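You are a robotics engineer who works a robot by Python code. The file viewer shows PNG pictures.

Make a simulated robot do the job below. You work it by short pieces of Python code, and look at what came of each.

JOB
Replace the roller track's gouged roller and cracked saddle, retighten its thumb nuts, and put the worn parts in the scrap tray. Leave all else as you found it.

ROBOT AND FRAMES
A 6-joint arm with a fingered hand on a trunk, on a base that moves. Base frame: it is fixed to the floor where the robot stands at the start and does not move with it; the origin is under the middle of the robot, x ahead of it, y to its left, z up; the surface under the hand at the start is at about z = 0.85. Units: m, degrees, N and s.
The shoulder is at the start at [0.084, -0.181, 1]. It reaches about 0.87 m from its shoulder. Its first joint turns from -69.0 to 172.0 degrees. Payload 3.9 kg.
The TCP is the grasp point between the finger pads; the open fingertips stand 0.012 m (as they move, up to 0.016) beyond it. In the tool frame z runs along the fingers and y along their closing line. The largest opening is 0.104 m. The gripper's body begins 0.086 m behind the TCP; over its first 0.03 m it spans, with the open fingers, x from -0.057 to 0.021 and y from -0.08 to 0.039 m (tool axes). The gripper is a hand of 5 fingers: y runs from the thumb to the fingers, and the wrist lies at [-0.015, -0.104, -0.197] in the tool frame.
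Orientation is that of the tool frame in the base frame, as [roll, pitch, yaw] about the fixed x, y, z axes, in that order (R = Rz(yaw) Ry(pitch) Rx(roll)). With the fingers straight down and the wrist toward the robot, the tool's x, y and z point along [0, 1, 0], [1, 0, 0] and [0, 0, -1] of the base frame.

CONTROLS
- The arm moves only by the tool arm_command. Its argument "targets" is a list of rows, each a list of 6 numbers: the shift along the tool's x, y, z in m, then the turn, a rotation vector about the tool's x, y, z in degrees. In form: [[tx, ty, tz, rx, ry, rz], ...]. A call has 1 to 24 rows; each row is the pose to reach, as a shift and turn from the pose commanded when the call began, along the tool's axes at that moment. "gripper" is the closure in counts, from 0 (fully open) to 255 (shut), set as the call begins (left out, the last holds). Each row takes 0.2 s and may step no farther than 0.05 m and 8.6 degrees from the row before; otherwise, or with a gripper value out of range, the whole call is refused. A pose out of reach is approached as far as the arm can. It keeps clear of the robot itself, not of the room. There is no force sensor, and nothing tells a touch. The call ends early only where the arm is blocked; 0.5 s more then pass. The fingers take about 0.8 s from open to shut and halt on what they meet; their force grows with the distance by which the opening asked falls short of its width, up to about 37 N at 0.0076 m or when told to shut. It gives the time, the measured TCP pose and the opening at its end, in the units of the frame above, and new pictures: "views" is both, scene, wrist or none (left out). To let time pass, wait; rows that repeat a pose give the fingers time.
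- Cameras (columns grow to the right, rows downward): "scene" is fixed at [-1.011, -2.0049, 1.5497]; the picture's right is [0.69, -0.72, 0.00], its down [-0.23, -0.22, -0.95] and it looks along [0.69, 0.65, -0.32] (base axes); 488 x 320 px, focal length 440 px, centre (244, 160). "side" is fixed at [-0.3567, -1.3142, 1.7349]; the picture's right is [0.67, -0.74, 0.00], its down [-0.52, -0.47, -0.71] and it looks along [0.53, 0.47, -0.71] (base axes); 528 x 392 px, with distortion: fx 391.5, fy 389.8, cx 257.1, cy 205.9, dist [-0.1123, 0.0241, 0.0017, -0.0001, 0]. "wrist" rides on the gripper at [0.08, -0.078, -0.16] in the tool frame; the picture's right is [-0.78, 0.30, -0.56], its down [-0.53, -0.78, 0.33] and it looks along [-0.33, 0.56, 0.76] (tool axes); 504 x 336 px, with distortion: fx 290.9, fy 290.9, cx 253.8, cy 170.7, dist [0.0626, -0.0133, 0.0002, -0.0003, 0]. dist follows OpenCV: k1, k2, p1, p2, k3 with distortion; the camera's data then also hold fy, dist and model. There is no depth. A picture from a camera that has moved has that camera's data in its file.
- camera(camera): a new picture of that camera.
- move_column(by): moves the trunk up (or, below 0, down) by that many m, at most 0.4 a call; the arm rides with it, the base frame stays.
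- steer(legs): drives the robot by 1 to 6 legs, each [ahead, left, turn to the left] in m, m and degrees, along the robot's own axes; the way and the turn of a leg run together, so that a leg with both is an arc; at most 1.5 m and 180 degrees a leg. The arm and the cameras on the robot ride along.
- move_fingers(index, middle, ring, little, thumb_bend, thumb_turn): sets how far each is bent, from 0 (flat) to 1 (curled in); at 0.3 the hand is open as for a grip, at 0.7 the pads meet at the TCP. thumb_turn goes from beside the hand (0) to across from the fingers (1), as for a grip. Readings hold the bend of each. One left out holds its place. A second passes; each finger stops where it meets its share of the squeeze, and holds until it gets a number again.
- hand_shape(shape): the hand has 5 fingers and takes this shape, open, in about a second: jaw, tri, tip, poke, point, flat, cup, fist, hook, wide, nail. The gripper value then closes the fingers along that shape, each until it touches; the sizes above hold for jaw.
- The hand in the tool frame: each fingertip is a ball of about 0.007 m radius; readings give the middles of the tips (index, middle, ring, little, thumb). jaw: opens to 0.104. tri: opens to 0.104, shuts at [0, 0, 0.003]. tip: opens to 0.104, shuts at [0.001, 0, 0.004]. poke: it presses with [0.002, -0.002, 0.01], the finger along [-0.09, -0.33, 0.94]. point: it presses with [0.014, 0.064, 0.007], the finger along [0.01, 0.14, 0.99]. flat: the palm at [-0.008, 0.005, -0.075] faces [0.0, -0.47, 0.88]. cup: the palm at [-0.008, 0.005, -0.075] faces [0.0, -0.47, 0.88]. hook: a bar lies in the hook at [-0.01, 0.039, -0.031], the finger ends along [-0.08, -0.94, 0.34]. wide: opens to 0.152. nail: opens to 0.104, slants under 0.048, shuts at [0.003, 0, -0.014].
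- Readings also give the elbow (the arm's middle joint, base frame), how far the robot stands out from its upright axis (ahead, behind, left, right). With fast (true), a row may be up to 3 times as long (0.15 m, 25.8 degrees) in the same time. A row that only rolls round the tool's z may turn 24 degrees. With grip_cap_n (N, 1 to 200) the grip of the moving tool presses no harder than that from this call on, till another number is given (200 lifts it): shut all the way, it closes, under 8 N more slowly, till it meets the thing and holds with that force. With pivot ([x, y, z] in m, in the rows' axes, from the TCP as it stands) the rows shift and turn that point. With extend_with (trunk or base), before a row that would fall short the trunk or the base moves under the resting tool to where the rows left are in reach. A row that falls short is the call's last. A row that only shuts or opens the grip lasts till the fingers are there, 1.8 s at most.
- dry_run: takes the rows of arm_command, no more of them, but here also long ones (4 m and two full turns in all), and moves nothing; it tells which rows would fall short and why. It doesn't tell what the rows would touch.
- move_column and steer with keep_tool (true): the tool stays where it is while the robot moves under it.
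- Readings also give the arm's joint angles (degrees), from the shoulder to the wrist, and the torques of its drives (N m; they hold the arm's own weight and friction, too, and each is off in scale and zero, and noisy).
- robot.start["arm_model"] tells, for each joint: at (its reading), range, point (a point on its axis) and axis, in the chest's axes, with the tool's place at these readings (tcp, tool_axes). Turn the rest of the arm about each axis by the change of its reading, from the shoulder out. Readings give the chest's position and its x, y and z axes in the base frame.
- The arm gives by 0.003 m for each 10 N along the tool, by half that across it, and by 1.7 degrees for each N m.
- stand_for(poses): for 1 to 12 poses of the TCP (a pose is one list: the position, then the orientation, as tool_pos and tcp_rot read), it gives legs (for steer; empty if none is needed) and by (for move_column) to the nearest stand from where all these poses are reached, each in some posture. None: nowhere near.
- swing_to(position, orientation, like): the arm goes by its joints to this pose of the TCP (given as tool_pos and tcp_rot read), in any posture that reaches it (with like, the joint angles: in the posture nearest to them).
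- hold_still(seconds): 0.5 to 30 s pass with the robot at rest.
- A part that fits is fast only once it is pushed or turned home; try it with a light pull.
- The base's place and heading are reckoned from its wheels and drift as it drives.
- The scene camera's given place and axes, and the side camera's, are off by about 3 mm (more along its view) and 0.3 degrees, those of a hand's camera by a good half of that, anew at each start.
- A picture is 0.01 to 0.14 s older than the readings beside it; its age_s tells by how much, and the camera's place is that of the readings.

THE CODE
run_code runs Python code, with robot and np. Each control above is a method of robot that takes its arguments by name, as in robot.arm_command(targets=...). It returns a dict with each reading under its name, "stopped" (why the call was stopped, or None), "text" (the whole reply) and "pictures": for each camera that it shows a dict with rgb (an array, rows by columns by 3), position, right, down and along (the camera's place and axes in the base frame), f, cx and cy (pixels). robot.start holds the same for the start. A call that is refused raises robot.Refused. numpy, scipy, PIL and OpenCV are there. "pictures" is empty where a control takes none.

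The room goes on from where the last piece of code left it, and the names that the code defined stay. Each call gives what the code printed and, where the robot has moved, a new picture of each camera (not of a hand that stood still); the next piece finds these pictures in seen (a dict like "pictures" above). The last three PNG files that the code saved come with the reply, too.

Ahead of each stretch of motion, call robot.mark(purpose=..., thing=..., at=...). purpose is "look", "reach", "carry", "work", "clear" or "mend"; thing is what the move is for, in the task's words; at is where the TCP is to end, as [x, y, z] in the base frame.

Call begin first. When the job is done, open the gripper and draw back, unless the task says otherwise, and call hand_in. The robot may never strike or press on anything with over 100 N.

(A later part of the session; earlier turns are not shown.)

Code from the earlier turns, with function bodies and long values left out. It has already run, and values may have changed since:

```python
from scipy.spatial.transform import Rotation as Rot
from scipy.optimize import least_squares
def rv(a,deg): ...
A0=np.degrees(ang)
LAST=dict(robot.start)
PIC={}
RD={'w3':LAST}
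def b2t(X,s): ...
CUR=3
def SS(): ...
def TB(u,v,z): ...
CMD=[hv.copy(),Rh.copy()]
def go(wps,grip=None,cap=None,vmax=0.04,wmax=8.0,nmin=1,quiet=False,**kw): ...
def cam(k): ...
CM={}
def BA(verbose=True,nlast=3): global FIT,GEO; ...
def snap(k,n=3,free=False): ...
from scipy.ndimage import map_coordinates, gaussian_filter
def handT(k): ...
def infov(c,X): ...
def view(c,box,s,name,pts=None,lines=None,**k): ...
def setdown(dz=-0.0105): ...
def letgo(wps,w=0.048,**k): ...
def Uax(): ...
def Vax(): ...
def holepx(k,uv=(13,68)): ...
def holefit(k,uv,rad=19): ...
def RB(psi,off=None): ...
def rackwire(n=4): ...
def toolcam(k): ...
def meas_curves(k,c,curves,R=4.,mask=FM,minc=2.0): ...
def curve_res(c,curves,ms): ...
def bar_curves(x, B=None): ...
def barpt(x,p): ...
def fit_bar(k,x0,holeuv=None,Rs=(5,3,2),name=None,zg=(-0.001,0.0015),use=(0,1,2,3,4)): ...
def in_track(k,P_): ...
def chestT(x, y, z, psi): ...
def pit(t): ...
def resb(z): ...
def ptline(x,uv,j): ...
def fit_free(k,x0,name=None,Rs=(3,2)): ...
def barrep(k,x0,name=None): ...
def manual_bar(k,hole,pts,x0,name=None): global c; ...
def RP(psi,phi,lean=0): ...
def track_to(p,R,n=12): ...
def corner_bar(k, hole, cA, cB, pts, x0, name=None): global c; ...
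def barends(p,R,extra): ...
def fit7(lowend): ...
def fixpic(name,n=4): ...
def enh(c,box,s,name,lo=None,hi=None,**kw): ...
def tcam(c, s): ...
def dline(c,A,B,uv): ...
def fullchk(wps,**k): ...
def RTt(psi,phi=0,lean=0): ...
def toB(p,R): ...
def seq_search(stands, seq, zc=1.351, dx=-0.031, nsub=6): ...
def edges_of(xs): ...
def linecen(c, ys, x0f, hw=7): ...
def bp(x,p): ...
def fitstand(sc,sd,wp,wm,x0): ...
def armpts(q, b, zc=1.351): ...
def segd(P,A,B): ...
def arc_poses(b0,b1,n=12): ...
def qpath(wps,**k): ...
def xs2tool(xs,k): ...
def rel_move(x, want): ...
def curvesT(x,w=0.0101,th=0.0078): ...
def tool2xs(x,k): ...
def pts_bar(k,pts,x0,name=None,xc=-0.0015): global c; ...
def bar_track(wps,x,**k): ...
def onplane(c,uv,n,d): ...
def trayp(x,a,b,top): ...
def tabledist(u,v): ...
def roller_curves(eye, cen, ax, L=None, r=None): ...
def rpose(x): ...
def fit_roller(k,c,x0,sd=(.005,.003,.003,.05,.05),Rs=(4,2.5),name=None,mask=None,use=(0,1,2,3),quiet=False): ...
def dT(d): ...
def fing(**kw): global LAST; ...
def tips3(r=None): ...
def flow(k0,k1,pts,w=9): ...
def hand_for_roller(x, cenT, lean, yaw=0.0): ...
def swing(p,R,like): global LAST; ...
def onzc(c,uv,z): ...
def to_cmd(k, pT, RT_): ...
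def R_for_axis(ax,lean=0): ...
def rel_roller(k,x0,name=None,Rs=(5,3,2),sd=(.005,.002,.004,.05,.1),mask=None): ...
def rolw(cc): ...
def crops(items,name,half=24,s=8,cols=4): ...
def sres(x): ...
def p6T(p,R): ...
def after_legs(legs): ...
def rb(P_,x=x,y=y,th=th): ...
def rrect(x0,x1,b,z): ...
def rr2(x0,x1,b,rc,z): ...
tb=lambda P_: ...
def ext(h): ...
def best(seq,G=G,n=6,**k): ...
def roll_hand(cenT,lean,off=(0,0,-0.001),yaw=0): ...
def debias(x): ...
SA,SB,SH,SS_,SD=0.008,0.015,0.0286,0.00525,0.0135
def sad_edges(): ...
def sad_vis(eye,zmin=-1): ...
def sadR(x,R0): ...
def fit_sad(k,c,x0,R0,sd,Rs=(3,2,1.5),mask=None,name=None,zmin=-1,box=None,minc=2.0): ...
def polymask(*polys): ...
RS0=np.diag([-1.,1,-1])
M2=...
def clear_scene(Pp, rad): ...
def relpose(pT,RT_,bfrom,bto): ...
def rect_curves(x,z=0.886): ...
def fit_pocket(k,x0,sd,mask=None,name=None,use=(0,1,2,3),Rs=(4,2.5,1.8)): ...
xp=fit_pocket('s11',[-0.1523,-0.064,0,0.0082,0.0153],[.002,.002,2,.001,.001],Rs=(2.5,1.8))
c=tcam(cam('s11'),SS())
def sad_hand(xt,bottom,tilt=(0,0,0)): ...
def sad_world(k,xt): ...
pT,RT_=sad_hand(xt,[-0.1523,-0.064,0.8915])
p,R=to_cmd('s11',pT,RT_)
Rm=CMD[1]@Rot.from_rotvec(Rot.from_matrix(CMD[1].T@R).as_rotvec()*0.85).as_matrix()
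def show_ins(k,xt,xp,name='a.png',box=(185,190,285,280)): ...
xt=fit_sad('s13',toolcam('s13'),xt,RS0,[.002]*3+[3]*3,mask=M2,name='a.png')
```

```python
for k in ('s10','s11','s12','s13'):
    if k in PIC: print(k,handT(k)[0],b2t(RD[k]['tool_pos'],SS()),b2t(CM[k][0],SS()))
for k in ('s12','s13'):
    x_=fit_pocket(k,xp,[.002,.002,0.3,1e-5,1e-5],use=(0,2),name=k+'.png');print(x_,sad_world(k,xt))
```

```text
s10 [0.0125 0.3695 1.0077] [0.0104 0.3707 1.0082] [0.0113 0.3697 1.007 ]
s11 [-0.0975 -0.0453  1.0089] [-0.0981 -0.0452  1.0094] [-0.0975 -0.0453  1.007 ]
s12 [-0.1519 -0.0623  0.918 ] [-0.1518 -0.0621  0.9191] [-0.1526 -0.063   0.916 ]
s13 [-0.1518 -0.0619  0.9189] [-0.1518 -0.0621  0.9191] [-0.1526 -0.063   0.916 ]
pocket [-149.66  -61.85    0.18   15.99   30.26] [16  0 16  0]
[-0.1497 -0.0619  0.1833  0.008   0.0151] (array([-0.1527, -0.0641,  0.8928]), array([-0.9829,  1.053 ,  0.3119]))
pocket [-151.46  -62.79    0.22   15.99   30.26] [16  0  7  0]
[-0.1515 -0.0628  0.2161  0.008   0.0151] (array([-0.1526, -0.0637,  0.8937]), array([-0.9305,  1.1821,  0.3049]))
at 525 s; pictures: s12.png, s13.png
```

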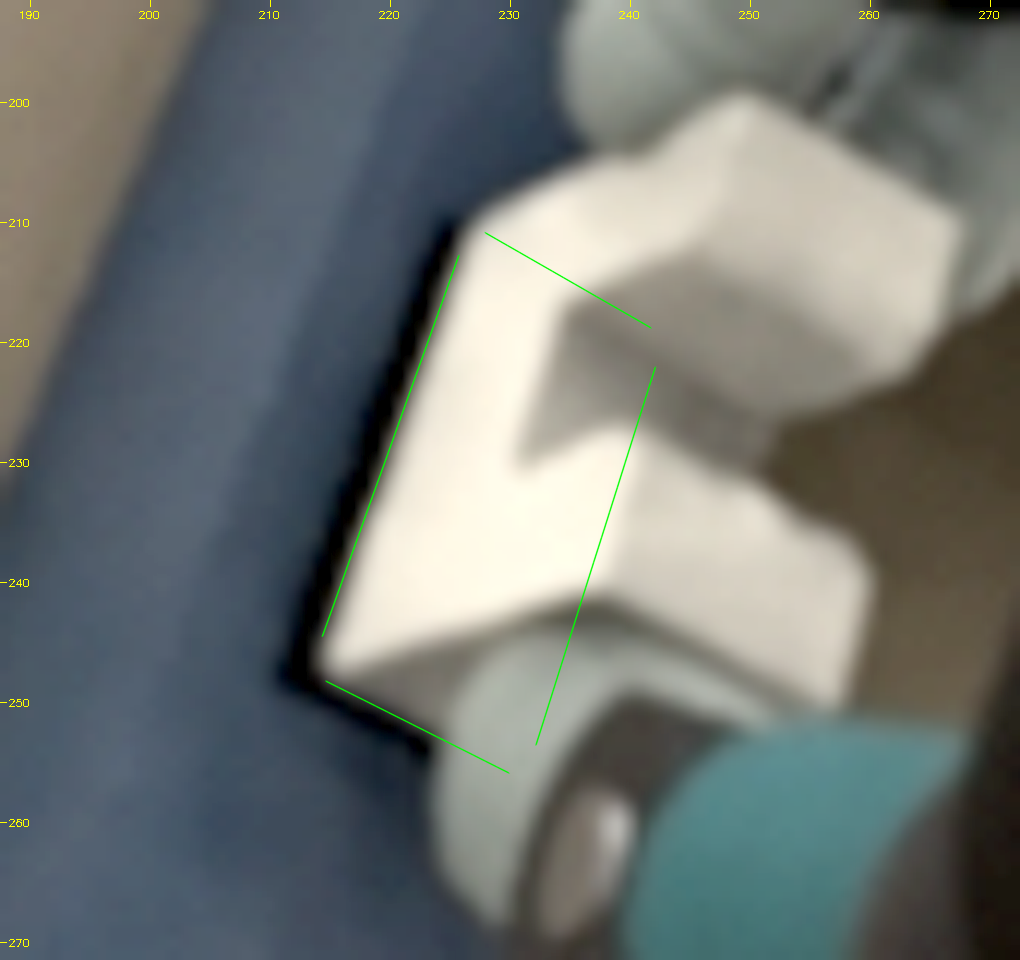

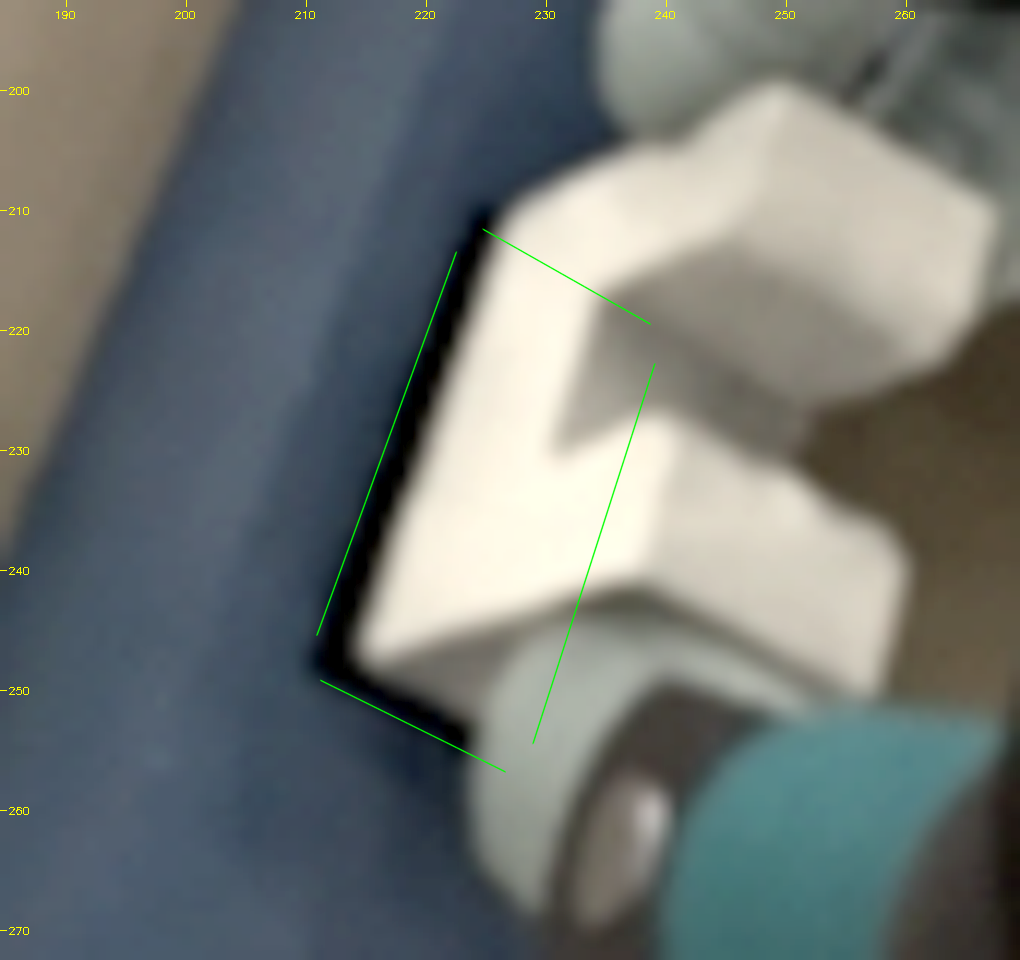

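```python
c=tcam(cam('s13'),SS())
L=[]
for v in (-0.128,0,0.064,0.128):
    o=np.array([-0.1523,v,0.904]);L+=[o+X for X in sad_vis(c['position']-o,-0.0175)]
for u in (-0.167,-0.137): L.append(np.array([[u,v,0.886] for v in np.linspace(-0.19,0.19,40)]))
view(c,(0,0,504,336),3,'a.png',lines=L)
view(c,(0,0,504,336),3,'b.png')
```

```text
at 525 s; pictures: a.png, b.png
```

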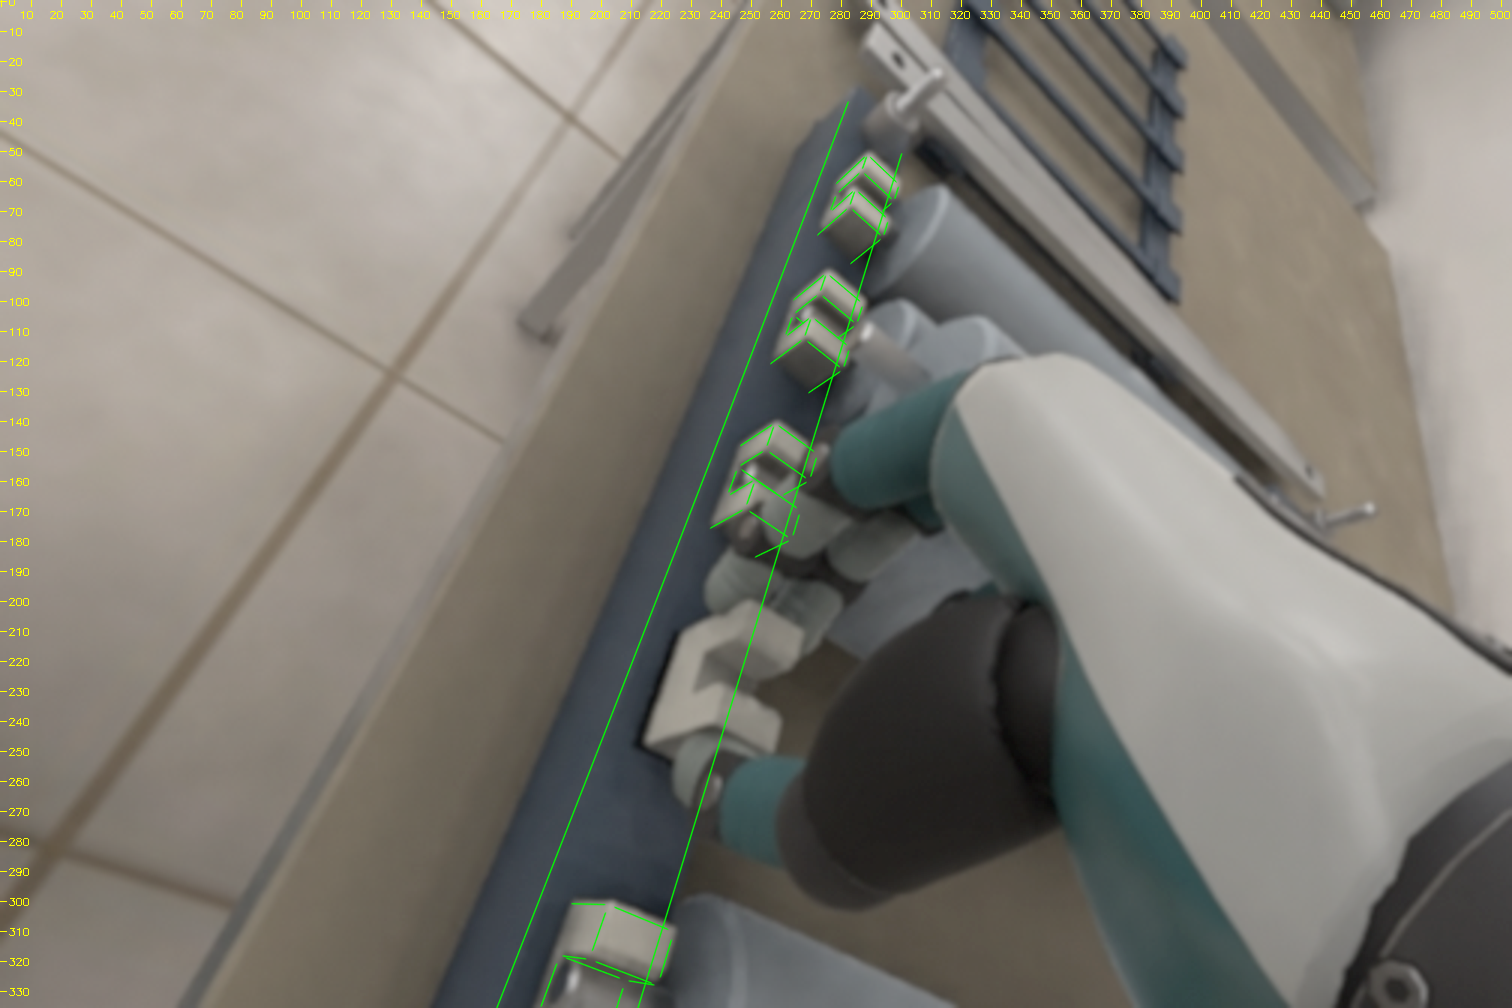

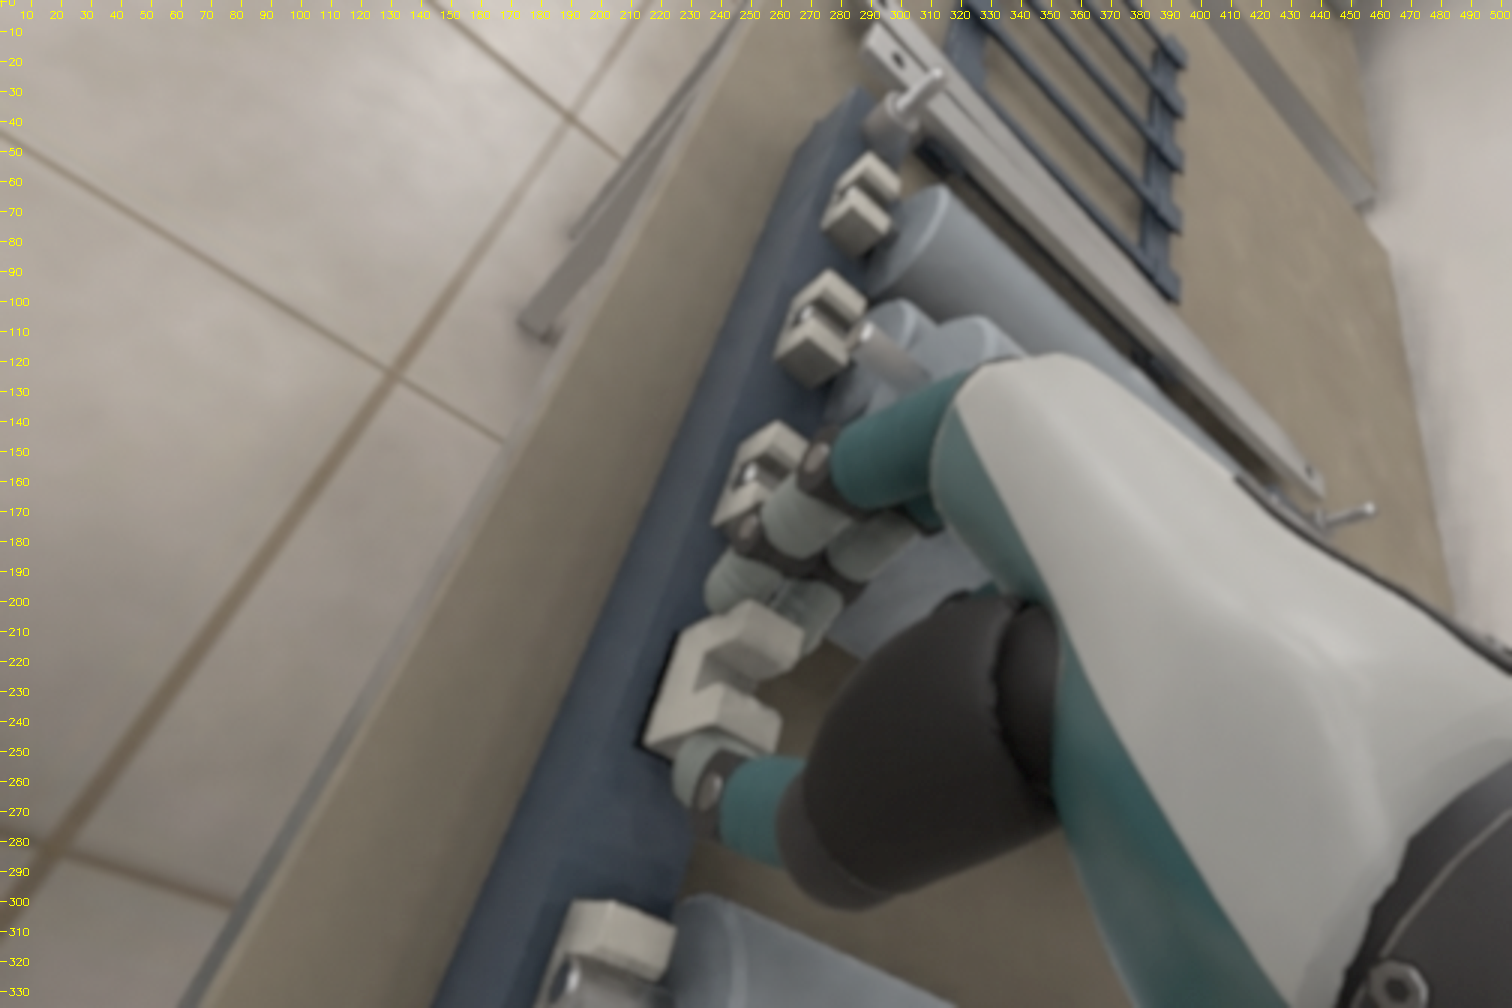

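```python
HANDMASK=polymask([(228,176),(245,168),(262,166),(268,145),(300,128),(330,112),(504,112),(504,336),(240,336),(222,290),(205,250),(222,200)]) if False else None
```

```text
at 525 s; pictures: none, as the robot has not moved
```

```python
MS=polymask([(232,168),(262,160),(268,140),(300,128),(330,112),(504,112),(504,336),(240,336),(226,292),(205,250),(222,200)],[(279,105),(310,105),(310,135),(279,135)])
def movecam(c,x,piv=np.array([-0.1523,-0.064,0.886])):
    d=dict(c);R=Rot.from_rotvec(x[3:6],degrees=True).as_matrix();d['position']=piv+R@(c['position']-piv)+x[:3]
    for n in ('right','down','along'): d[n]=R@np.array(c[n])
    return d
def cam_sads(k,vs=(-0.128,0,0.064,0.128),mask=MS,name=None,sdr=0.25):
    c0=tcam(cam(k),SS());x=np.zeros(6);L=[]
    for v in vs:
        o=np.array([-0.1523,v,0.904]);L+=[o+X for X in sad_vis(c0['position']-o,-0.0175)]
    for R_ in (3,2,1.5):
        ms=meas_curves(k,movecam(c0,x),L,R_,mask,2.0)
        def res(x):
            r=curve_res(movecam(c0,x),L,ms)/max(R_/2,1);return np.r_[np.sign(r)*0.7*np.sqrt(np.log1p((r/0.5)**2)),x/np.array([.003]*3+[sdr]*3)]
        f=least_squares(res,x,x_scale=[.001]*3+[1]*3);x=f.x
    s=np.sqrt(np.diag(np.linalg.inv(f.jac.T@f.jac)));print('cam',np.round(x[:3]*1e3,2),np.round(x[3:],2),'sd',np.round(s[:3]*1e3,2),np.round(s[3:],2),len(ms))
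    return movecam(c0,x),x,L
for k in ('s12','s13'):
    c1,x1,L=cam_sads(k)
    xw=fit_sad(k,c1,np.r_[-0.1523,-0.064,0.921,0,0,0],np.eye(3),[.004]*3+[3]*3,mask=M2)
    print('bottom',xw[:3]+sadR(xw,np.eye(3))@[0,0,-SH])
enh(c1,(170,180,290,336),8,'a.png',lines=L+rect_curves([-0.1523,-0.064,0,0.00825,0.0154]),ticks=10)
enh(c1,(225,40,315,190),8,'b.png',lines=L,ticks=10)
```

```text
cam [-0.42 -0.38  0.41] [-0.02  0.   -0.08] sd [0.21 0.12 0.4 ] [0.12 0.24 0.07] 243
saddle [-152.9  -64.3  922.3] [-0.7  0.9  0.3] sd [0.6 0.5 1. ] [0.5 0.5 0.4] n 113 med 0.17
bottom [-0.1534 -0.0646  0.8938]
cam [-0.47 -0.79 -0.56] [-0.06 -0.01 -0.06] sd [0.21 0.12 0.4 ] [0.12 0.24 0.07] 241
saddle [-152.8  -64.2  922.2] [-0.8  1.   0.3] sd [0.6 0.5 1. ] [0.5 0.5 0.4] n 113 med 0.18
bottom [-0.1533 -0.0646  0.8936]
at 525 s; pictures: a.png, b.png
```

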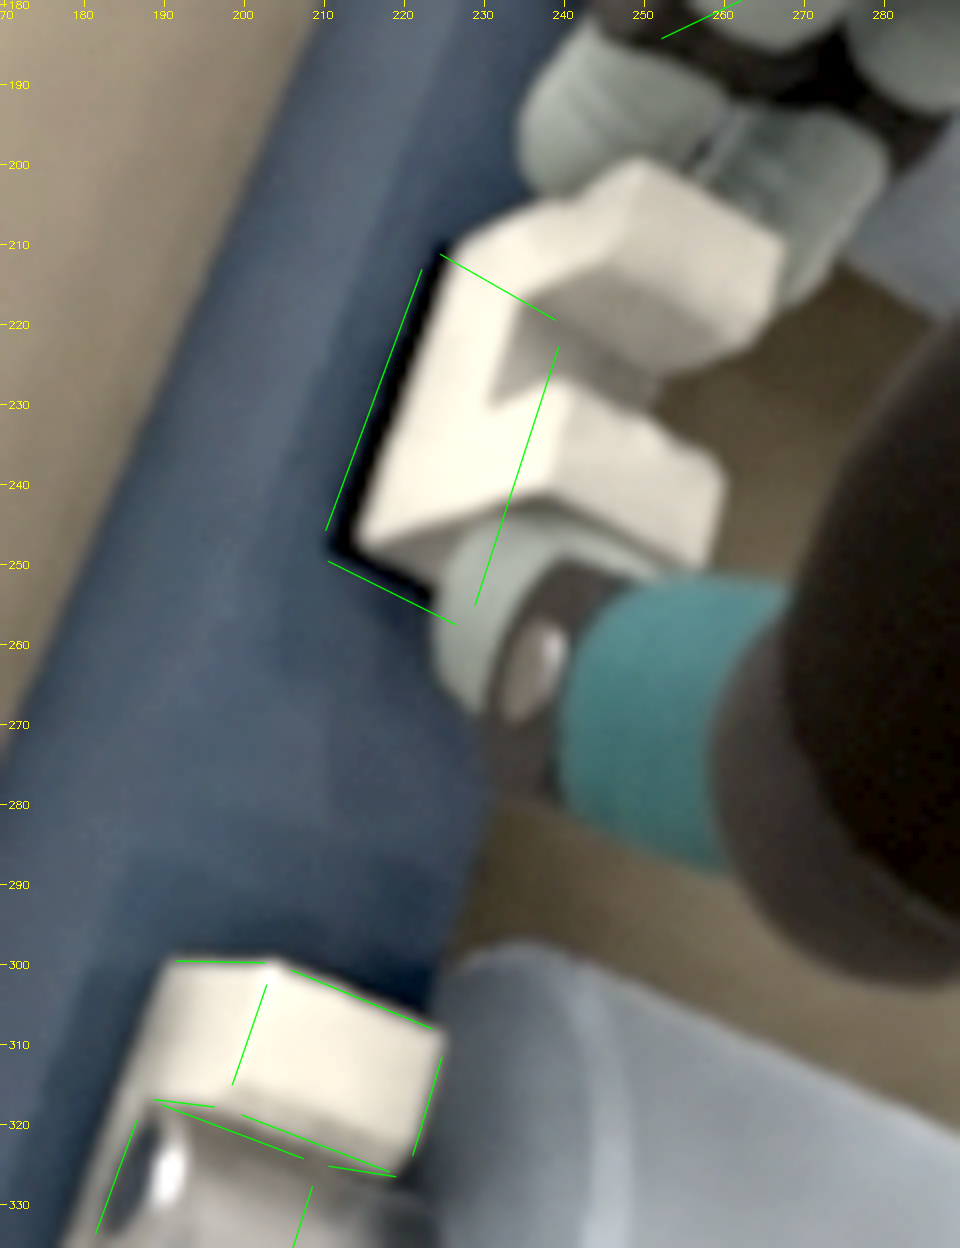

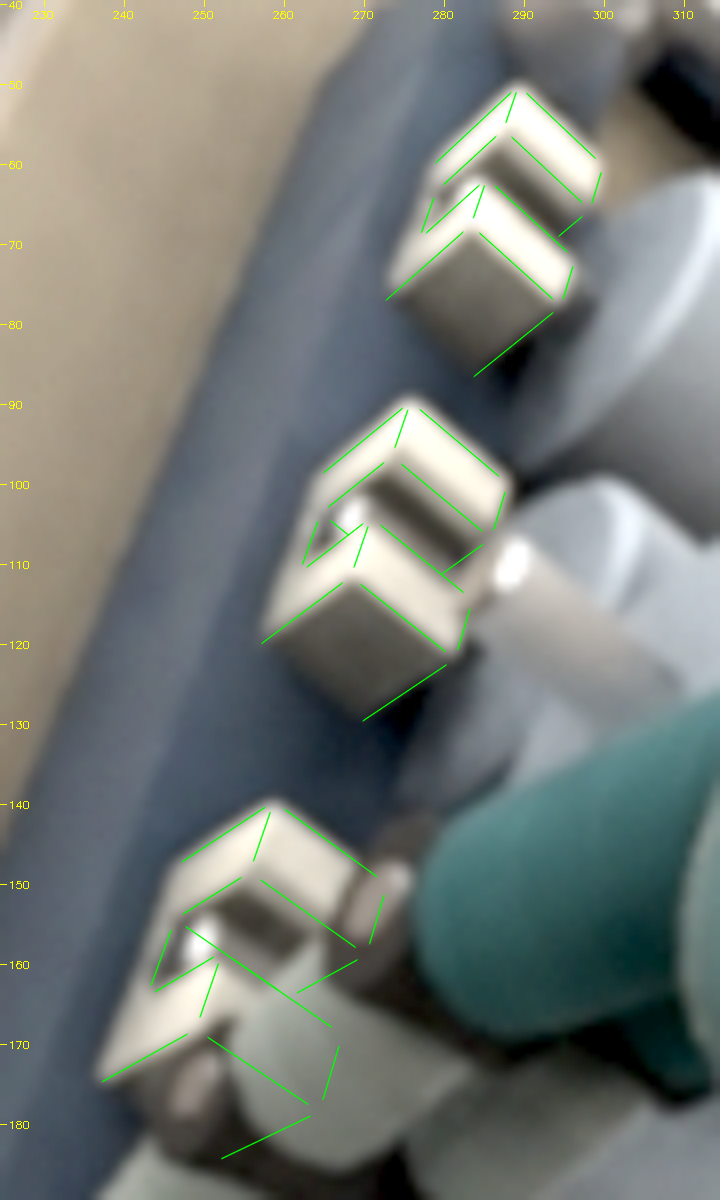

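```python
def sad_meas(k,show=True,x0=None,**kw):
    c1,x1,L=cam_sads(k,**kw);ph,Rh=handT(k)
    x0=np.r_[ph+Rh@xt[:3],Rot.from_matrix(Rh@sadR(xt,RS0)).as_rotvec(degrees=True)] if x0 is None else x0
    xw=fit_sad(k,c1,x0,np.eye(3),[.003]*3+[3]*3,mask=M2,zmin=max(-1,0.8865-x0[2]) if x0[2]-SH<0.8865 else -1);Rw=sadR(xw,np.eye(3));b=xw[:3]+Rw@[0,0,-SH];print('bottom',np.round(b*1e3,1))
    if show:
        enh(c1,(190,185,280,275),12,'a.png',lines=[xw[:3]+X@Rw.T for X in sad_vis(Rw.T@(c1['position']-xw[:3]))]+rect_curves([-0.1523,-0.064,0,0.00825,0.0154]),ticks=10)
        enh(c1,(190,185,280,275),12,'b.png',ticks=10)
    return xw,b,Rw
def step_about(b,Rw,bw,tilt=(0,0,0),k=None):
    # commanded pose that takes the held thing's point b (track frame, attitude Rw) to bw with attitude 'tilt'
    Rz=rv([0,0,1],A0+SS()[2]);dR=Rot.from_rotvec(np.array(tilt,float),degrees=True).as_matrix()@Rw.T;ph=handT(k)[0]
    return CMD[0]+Rz@(np.array(bw)+dR@(ph-b)-ph),Rz@dR@Rz.T@CMD[1]
xw,b,Rw=sad_meas('s13',show=False)
p,R=step_about(b,Rw,[-0.1526,-0.0642,0.8890],k='s13');print(b2t(p,SS())-b2t(CMD[0],SS()))
robot.mark(purpose='carry',thing='spare saddle',at=TB(-0.1523,-0.063,0.901).tolist())
go([(p,R)],vmax=0.003,nmin=2);snap('s14',n=4);xw,b,Rw=sad_meas('s14')
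```

```text
cam [-0.47 -0.79 -0.56] [-0.06 -0.01 -0.06] sd [0.21 0.12 0.4 ] [0.12 0.24 0.07] 241
saddle [-152.7  -64.2  922.1] [-0.9  1.1  0.2] sd [0.6 0.5 1. ] [0.5 0.5 0.4] n 114 med 0.19
bottom [-153.3  -64.6  893.5]
[ 0.0002 -0.     -0.0045]
t 527.0 stop None dp mm [0.6 0.8 1.8] dr [0.3 0.5 0.1] w 0.0253 at [-0.152  -0.0621  0.9133]
cam [-0.33 -0.05  0.64] [-0.05 -0.02 -0.16] sd [0.21 0.13 0.38] [0.12 0.24 0.07] 233
saddle [-152.9  -64.   917.5] [ 0.3 -1.   0.4] sd [0.6 0.5 1. ] [0.5 0.5 0.4] n 115 med 0.15
bottom [-152.4  -63.9  888.9]
at 527 s; pictures: scene, wrist, side, a.png, b.png
```

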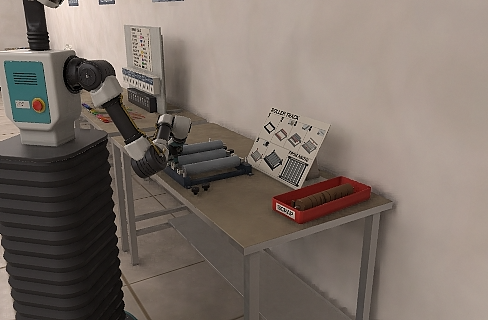

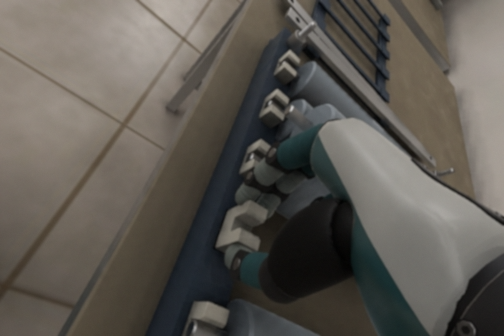

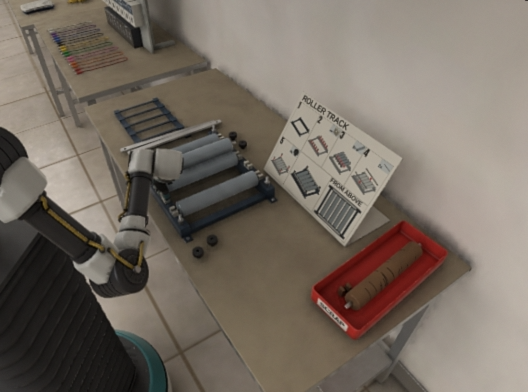

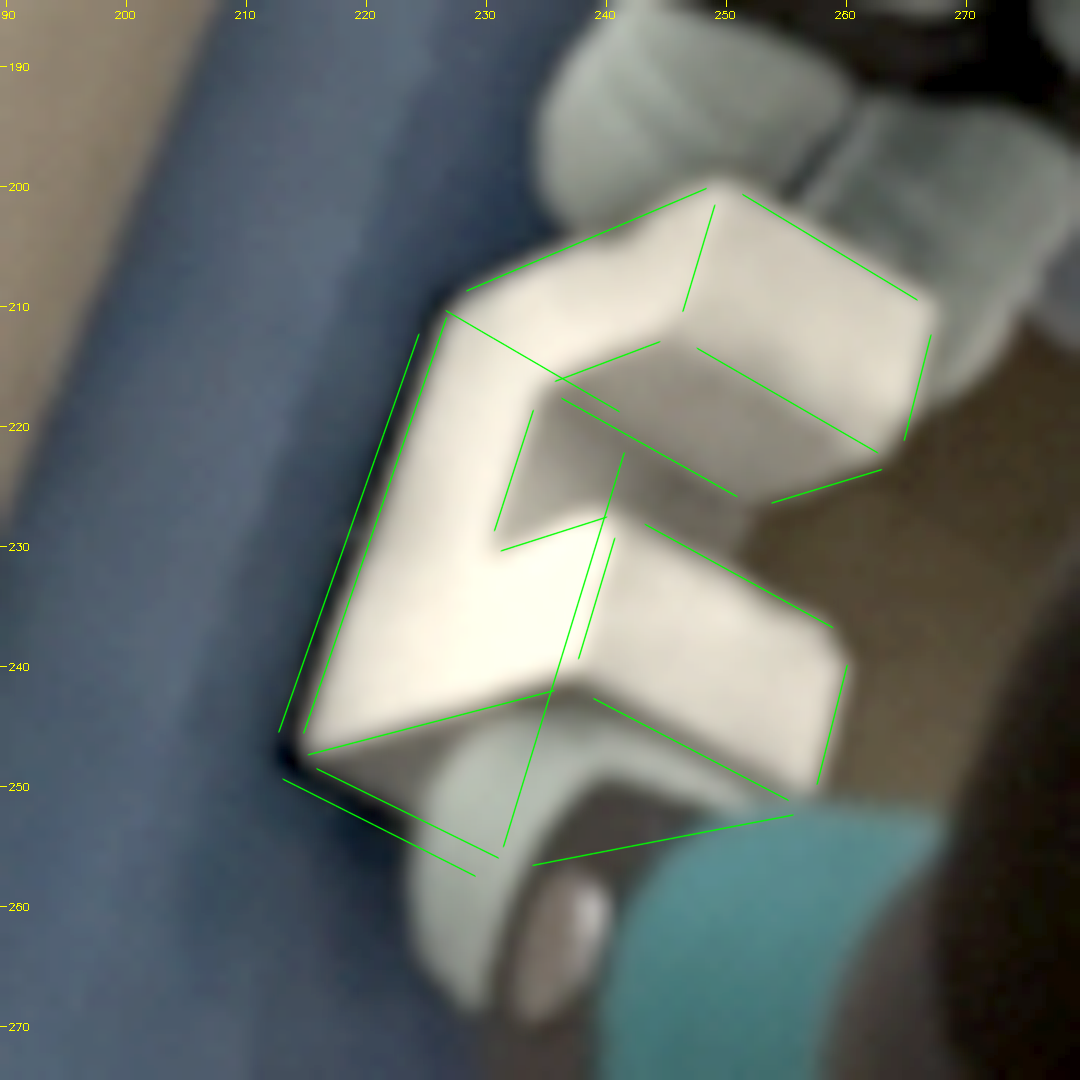

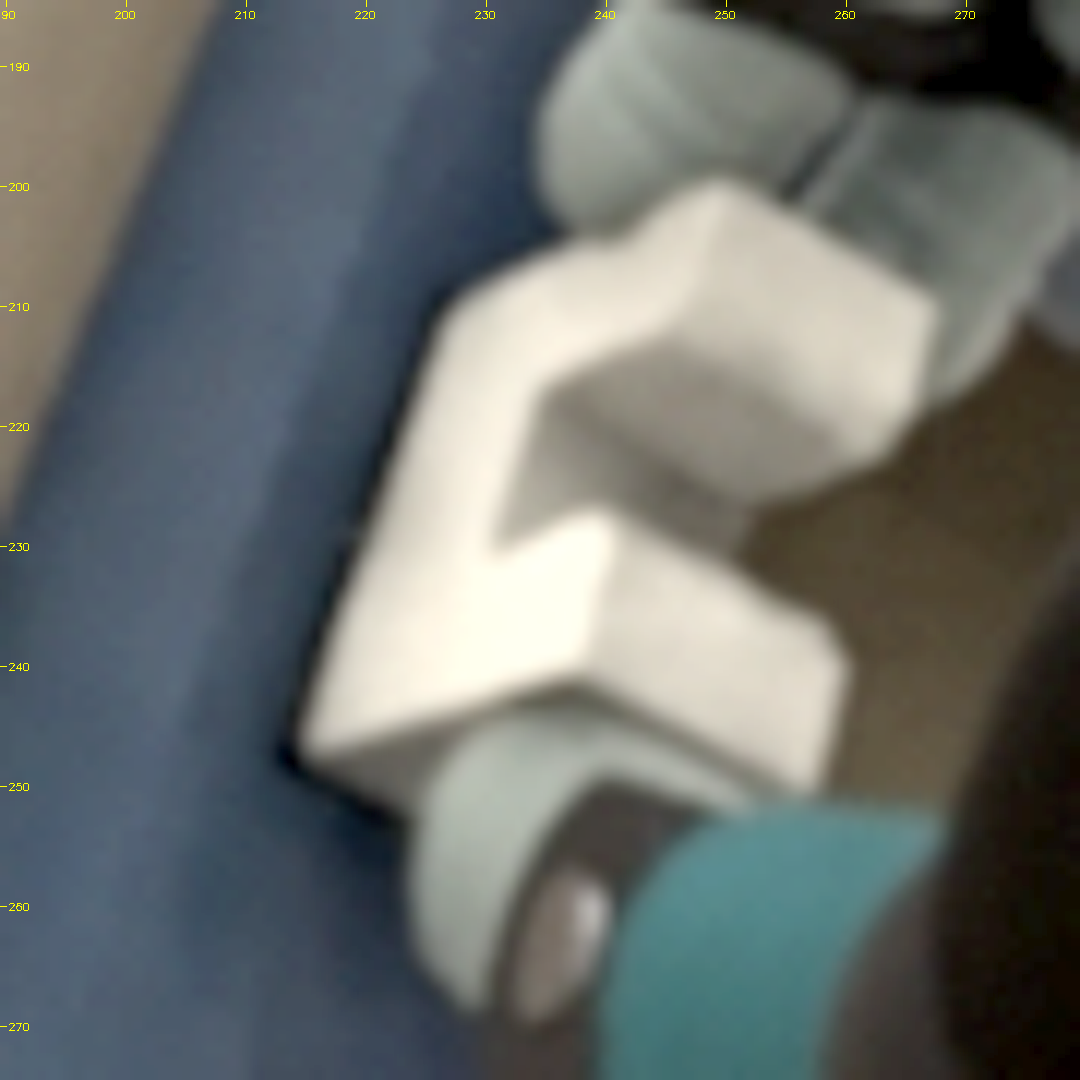

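```python
print(handT('s14'));xt14=fit_sad('s14',toolcam('s14'),xt,RS0,[.002]*3+[3]*3,mask=M2);print(sad_world('s14',xt14))
def prof(k,p0,p1,n=12,R=6):
    p0,p1=np.array(p0,float),np.array(p1,float);t=(p1-p0)/np.linalg.norm(p1-p0);nn=np.array([-t[1],t[0]]);o=np.arange(-R,R+.01,0.5);g=PIC[k]['rgb'].astype(float).mean(2)
    P_=p0+np.linspace(0,1,n)[:,None,None]*(p1-p0)+o[None,:,None]*nn
    return o,map_coordinates(g,[P_[...,1],P_[...,0]],order=3).mean(0)
for k in ('s13','s14'):
    for nm,a,b_ in (('left top',(225.5,213),(221.5,224.5)),('left low',(219,232),(215.3,243.5)),('bottom',(216,248.3),(221,250.8))):
        o,g=prof(k,a,b_);print(k,nm,np.round(g).astype(int).tolist())
print(o)
print(np.abs(PIC['s14']['rgb'][200:250,235:265].astype(int)-PIC['s13']['rgb'][200:250,235:265]).mean())
```

```text
(array([-0.152 , -0.0625,  0.9132]), array([[-0.9975,  0.0437,  0.056 ],
       [ 0.0447,  0.9989,  0.0167],
       [-0.0552,  0.0192, -0.9983]]))
saddle [ 0.4 -1.5 -3.8] [ 0.7  2.2 -3. ] sd [0.5 0.5 0.9] [0.5 0.4 0.4] n 116 med 0.15
(array([-0.1521, -0.0639,  0.8883]), array([ 0.3299, -1.0439,  0.497 ]))
s13 left top [127, 126, 126, 125, 124, 123, 123, 120, 115, 105, 88, 67, 45, 25, 12, 8, 12, 18, 24, 28, 31, 33, 34, 35, 36]
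s13 left low [122, 123, 123, 123, 122, 122, 121, 120, 116, 109, 96, 78, 57, 36, 19, 10, 8, 12, 17, 22, 26, 28, 30, 31, 32]
s13 bottom [104, 98, 93, 87, 81, 75, 70, 65, 60, 55, 50, 44, 37, 28, 19, 14, 13, 16, 20, 23, 25, 26, 26, 26, 27]
s14 left top [114, 112, 110, 108, 106, 104, 101, 98, 94, 85, 71, 54, 36, 25, 21, 23, 27, 29, 31, 32, 33, 34, 35, 35, 35]
s14 left low [111, 111, 110, 108, 107, 105, 103, 100, 97, 91, 80, 65, 47, 31, 22, 21, 24, 27, 28, 29, 30, 32, 33, 34, 35]
s14 bottom [94, 88, 82, 76, 70, 64, 58, 53, 48, 43, 39, 34, 29, 23, 18, 17, 18, 20, 22, 22, 23, 23, 24, 25, 26]
[-6.  -5.5 -5.  -4.5 -4.  -3.5 -3.  -2.5 -2.  -1.5 -1.  -0.5  0.   0.5  1.   1.5  2.   2.5  3.   3.5  4.   4.5  5.   5.5  6. ]
2.5635555555555554
at 527 s; pictures: none, as the robot has not moved
```

```python
go([(CMD[0]+dT([0.0003,0.0002,-0.003]),CMD[1])],vmax=0.0015,nmin=3);snap('s15',n=4)
xt15=fit_sad('s15',toolcam('s15'),xt14,RS0,[.002]*3+[3]*3,mask=M2);xw,b,Rw=sad_meas('s15')
for nm,a,b_ in (('left top',(225.5,213),(221.5,224.5)),('left low',(219,232),(215.3,243.5)),('bottom',(216,248.3),(221,250.8))):
    o,g=prof('s15',a,b_);print(nm,np.round(g).astype(int).tolist())
```

```text
t 528.0 stop None dp mm [ 0.4 -0.   0.8] dr [0.3 0.5 0.1] w 0.0253 at [-0.1517 -0.0627  0.9093]
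saddle [ 0.9 -1.7 -4.1] [-0.5 -0.2 -3.1] sd [0.5 0.5 1. ] [0.5 0.5 0.4] n 111 med 0.1
cam [-0.51  0.08  0.38] [-0.09 -0.02 -0.11] sd [0.22 0.13 0.39] [0.12 0.24 0.07] 220
saddle [-153.   -64.3  913.7] [ 0.3 -0.8  0.5] sd [0.7 0.6 1.1] [0.7 0.8 0.5] n 85 med 0.19
bottom [-152.6  -64.1  885.1]
left top [105, 101, 96, 92, 88, 84, 80, 75, 67, 57, 45, 35, 29, 28, 29, 30, 32, 33, 33, 34, 35, 35, 36, 38, 40]
left low [103, 100, 97, 94, 91, 88, 85, 80, 72, 62, 50, 39, 32, 29, 29, 30, 31, 32, 33, 34, 34, 35, 36, 37, 39]
bottom [85, 78, 71, 65, 58, 52, 46, 41, 36, 32, 29, 27, 25, 24, 24, 24, 25, 25, 26, 27, 27, 28, 28, 29, 29]
at 528 s; pictures: scene, wrist, side, a.png, b.png
```

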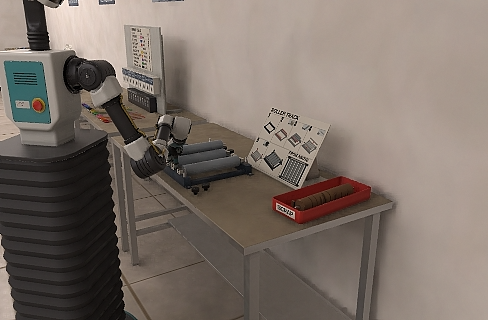

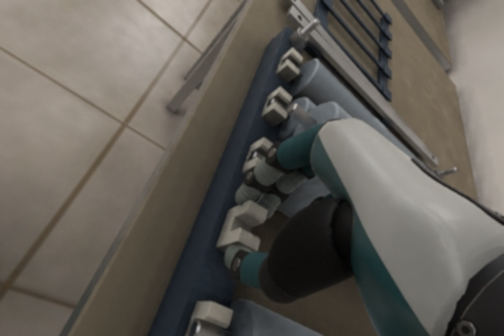

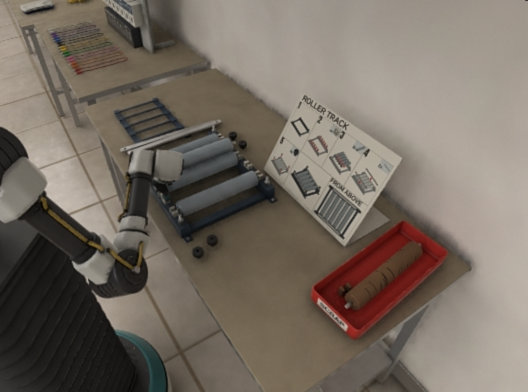

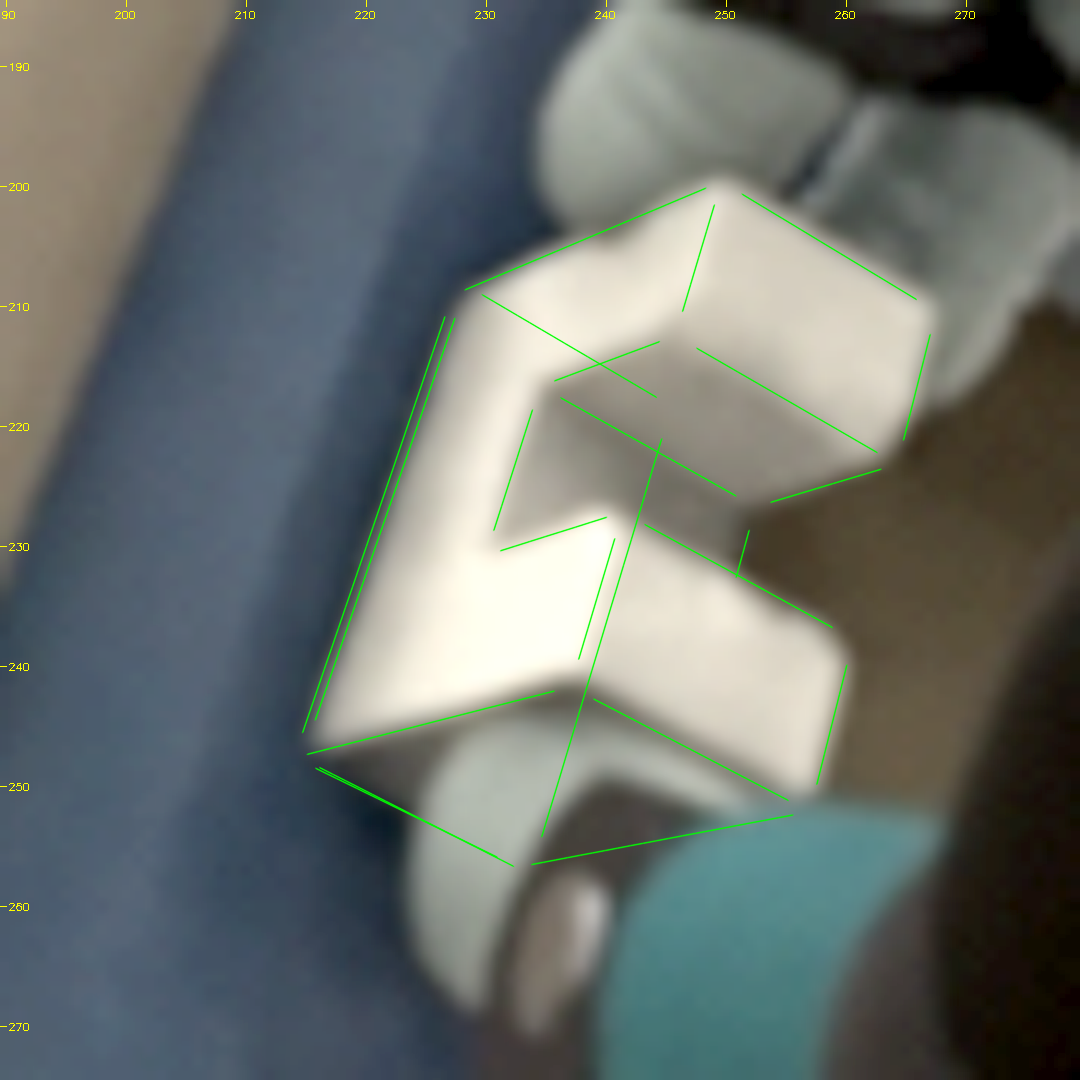

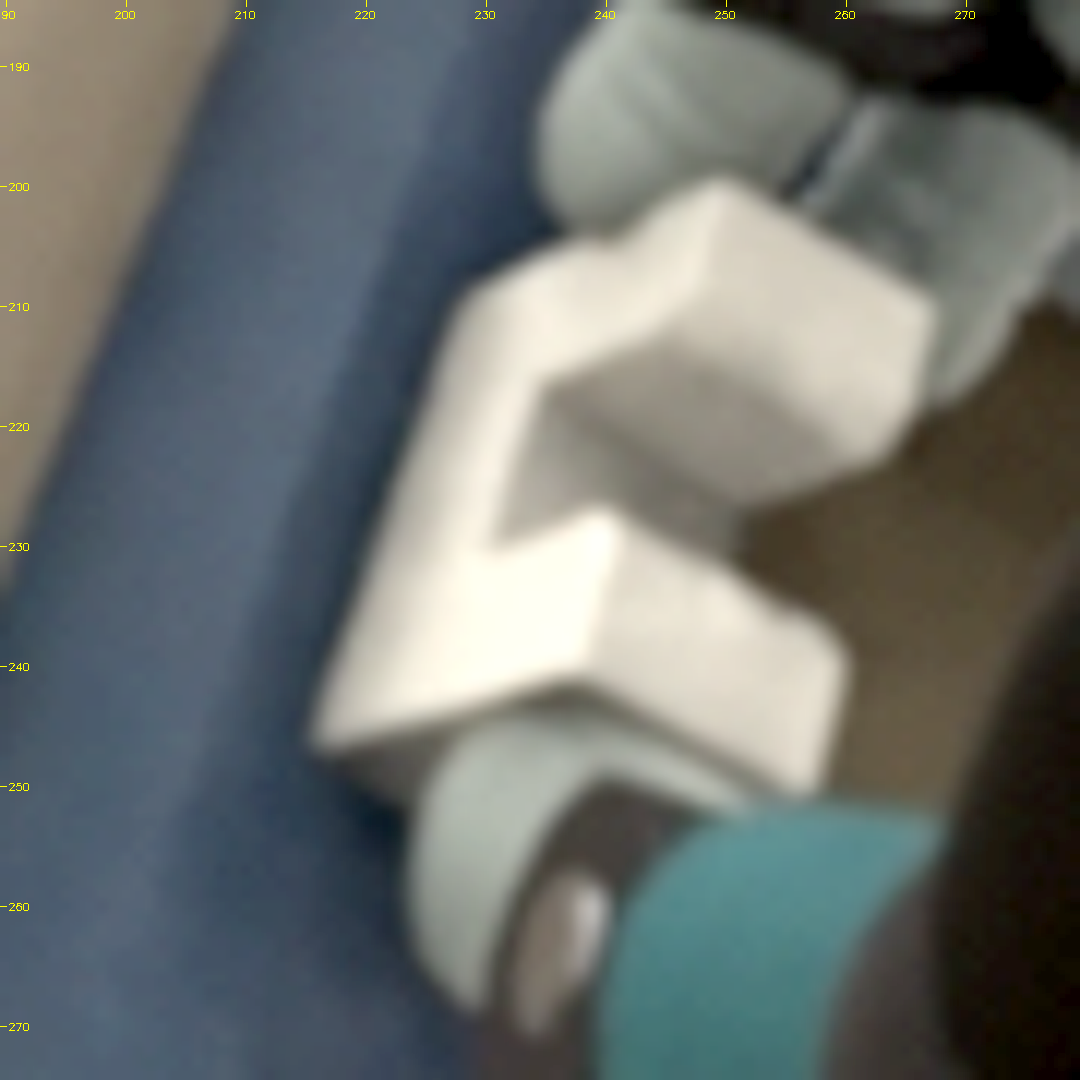

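```python
robot.mark(purpose='work',thing='spare saddle',at=TB(-0.152,-0.063,0.899).tolist())
go([(CMD[0]+dT([0.0002,0.0,-0.0095]),CMD[1])],vmax=0.0025,nmin=3);snap('s16',n=4)
xw,b,Rw=sad_meas('s16');print(handT('s16')[0])
```

```text
t 529.5 stop None dp mm [0.5 0.4 3.3] dr [0.2 0.3 0.1] w 0.0259 at [-0.1515 -0.0624  0.9023]
cam [-0.7   0.59 -0.34] [ 0.04  0.01 -0.06] sd [0.21 0.13 0.37] [0.12 0.24 0.07] 220
saddle [-151.4  -63.4  905. ] [0.8 0.7 0.6] sd [0.8 0.6 1.3] [0.7 0.8 0.6] n 72 med 0.21
bottom [-151.8  -63.   876.4]
[-0.151  -0.0627  0.9026]
at 530 s; pictures: scene, wrist, side, a.png, b.png
```

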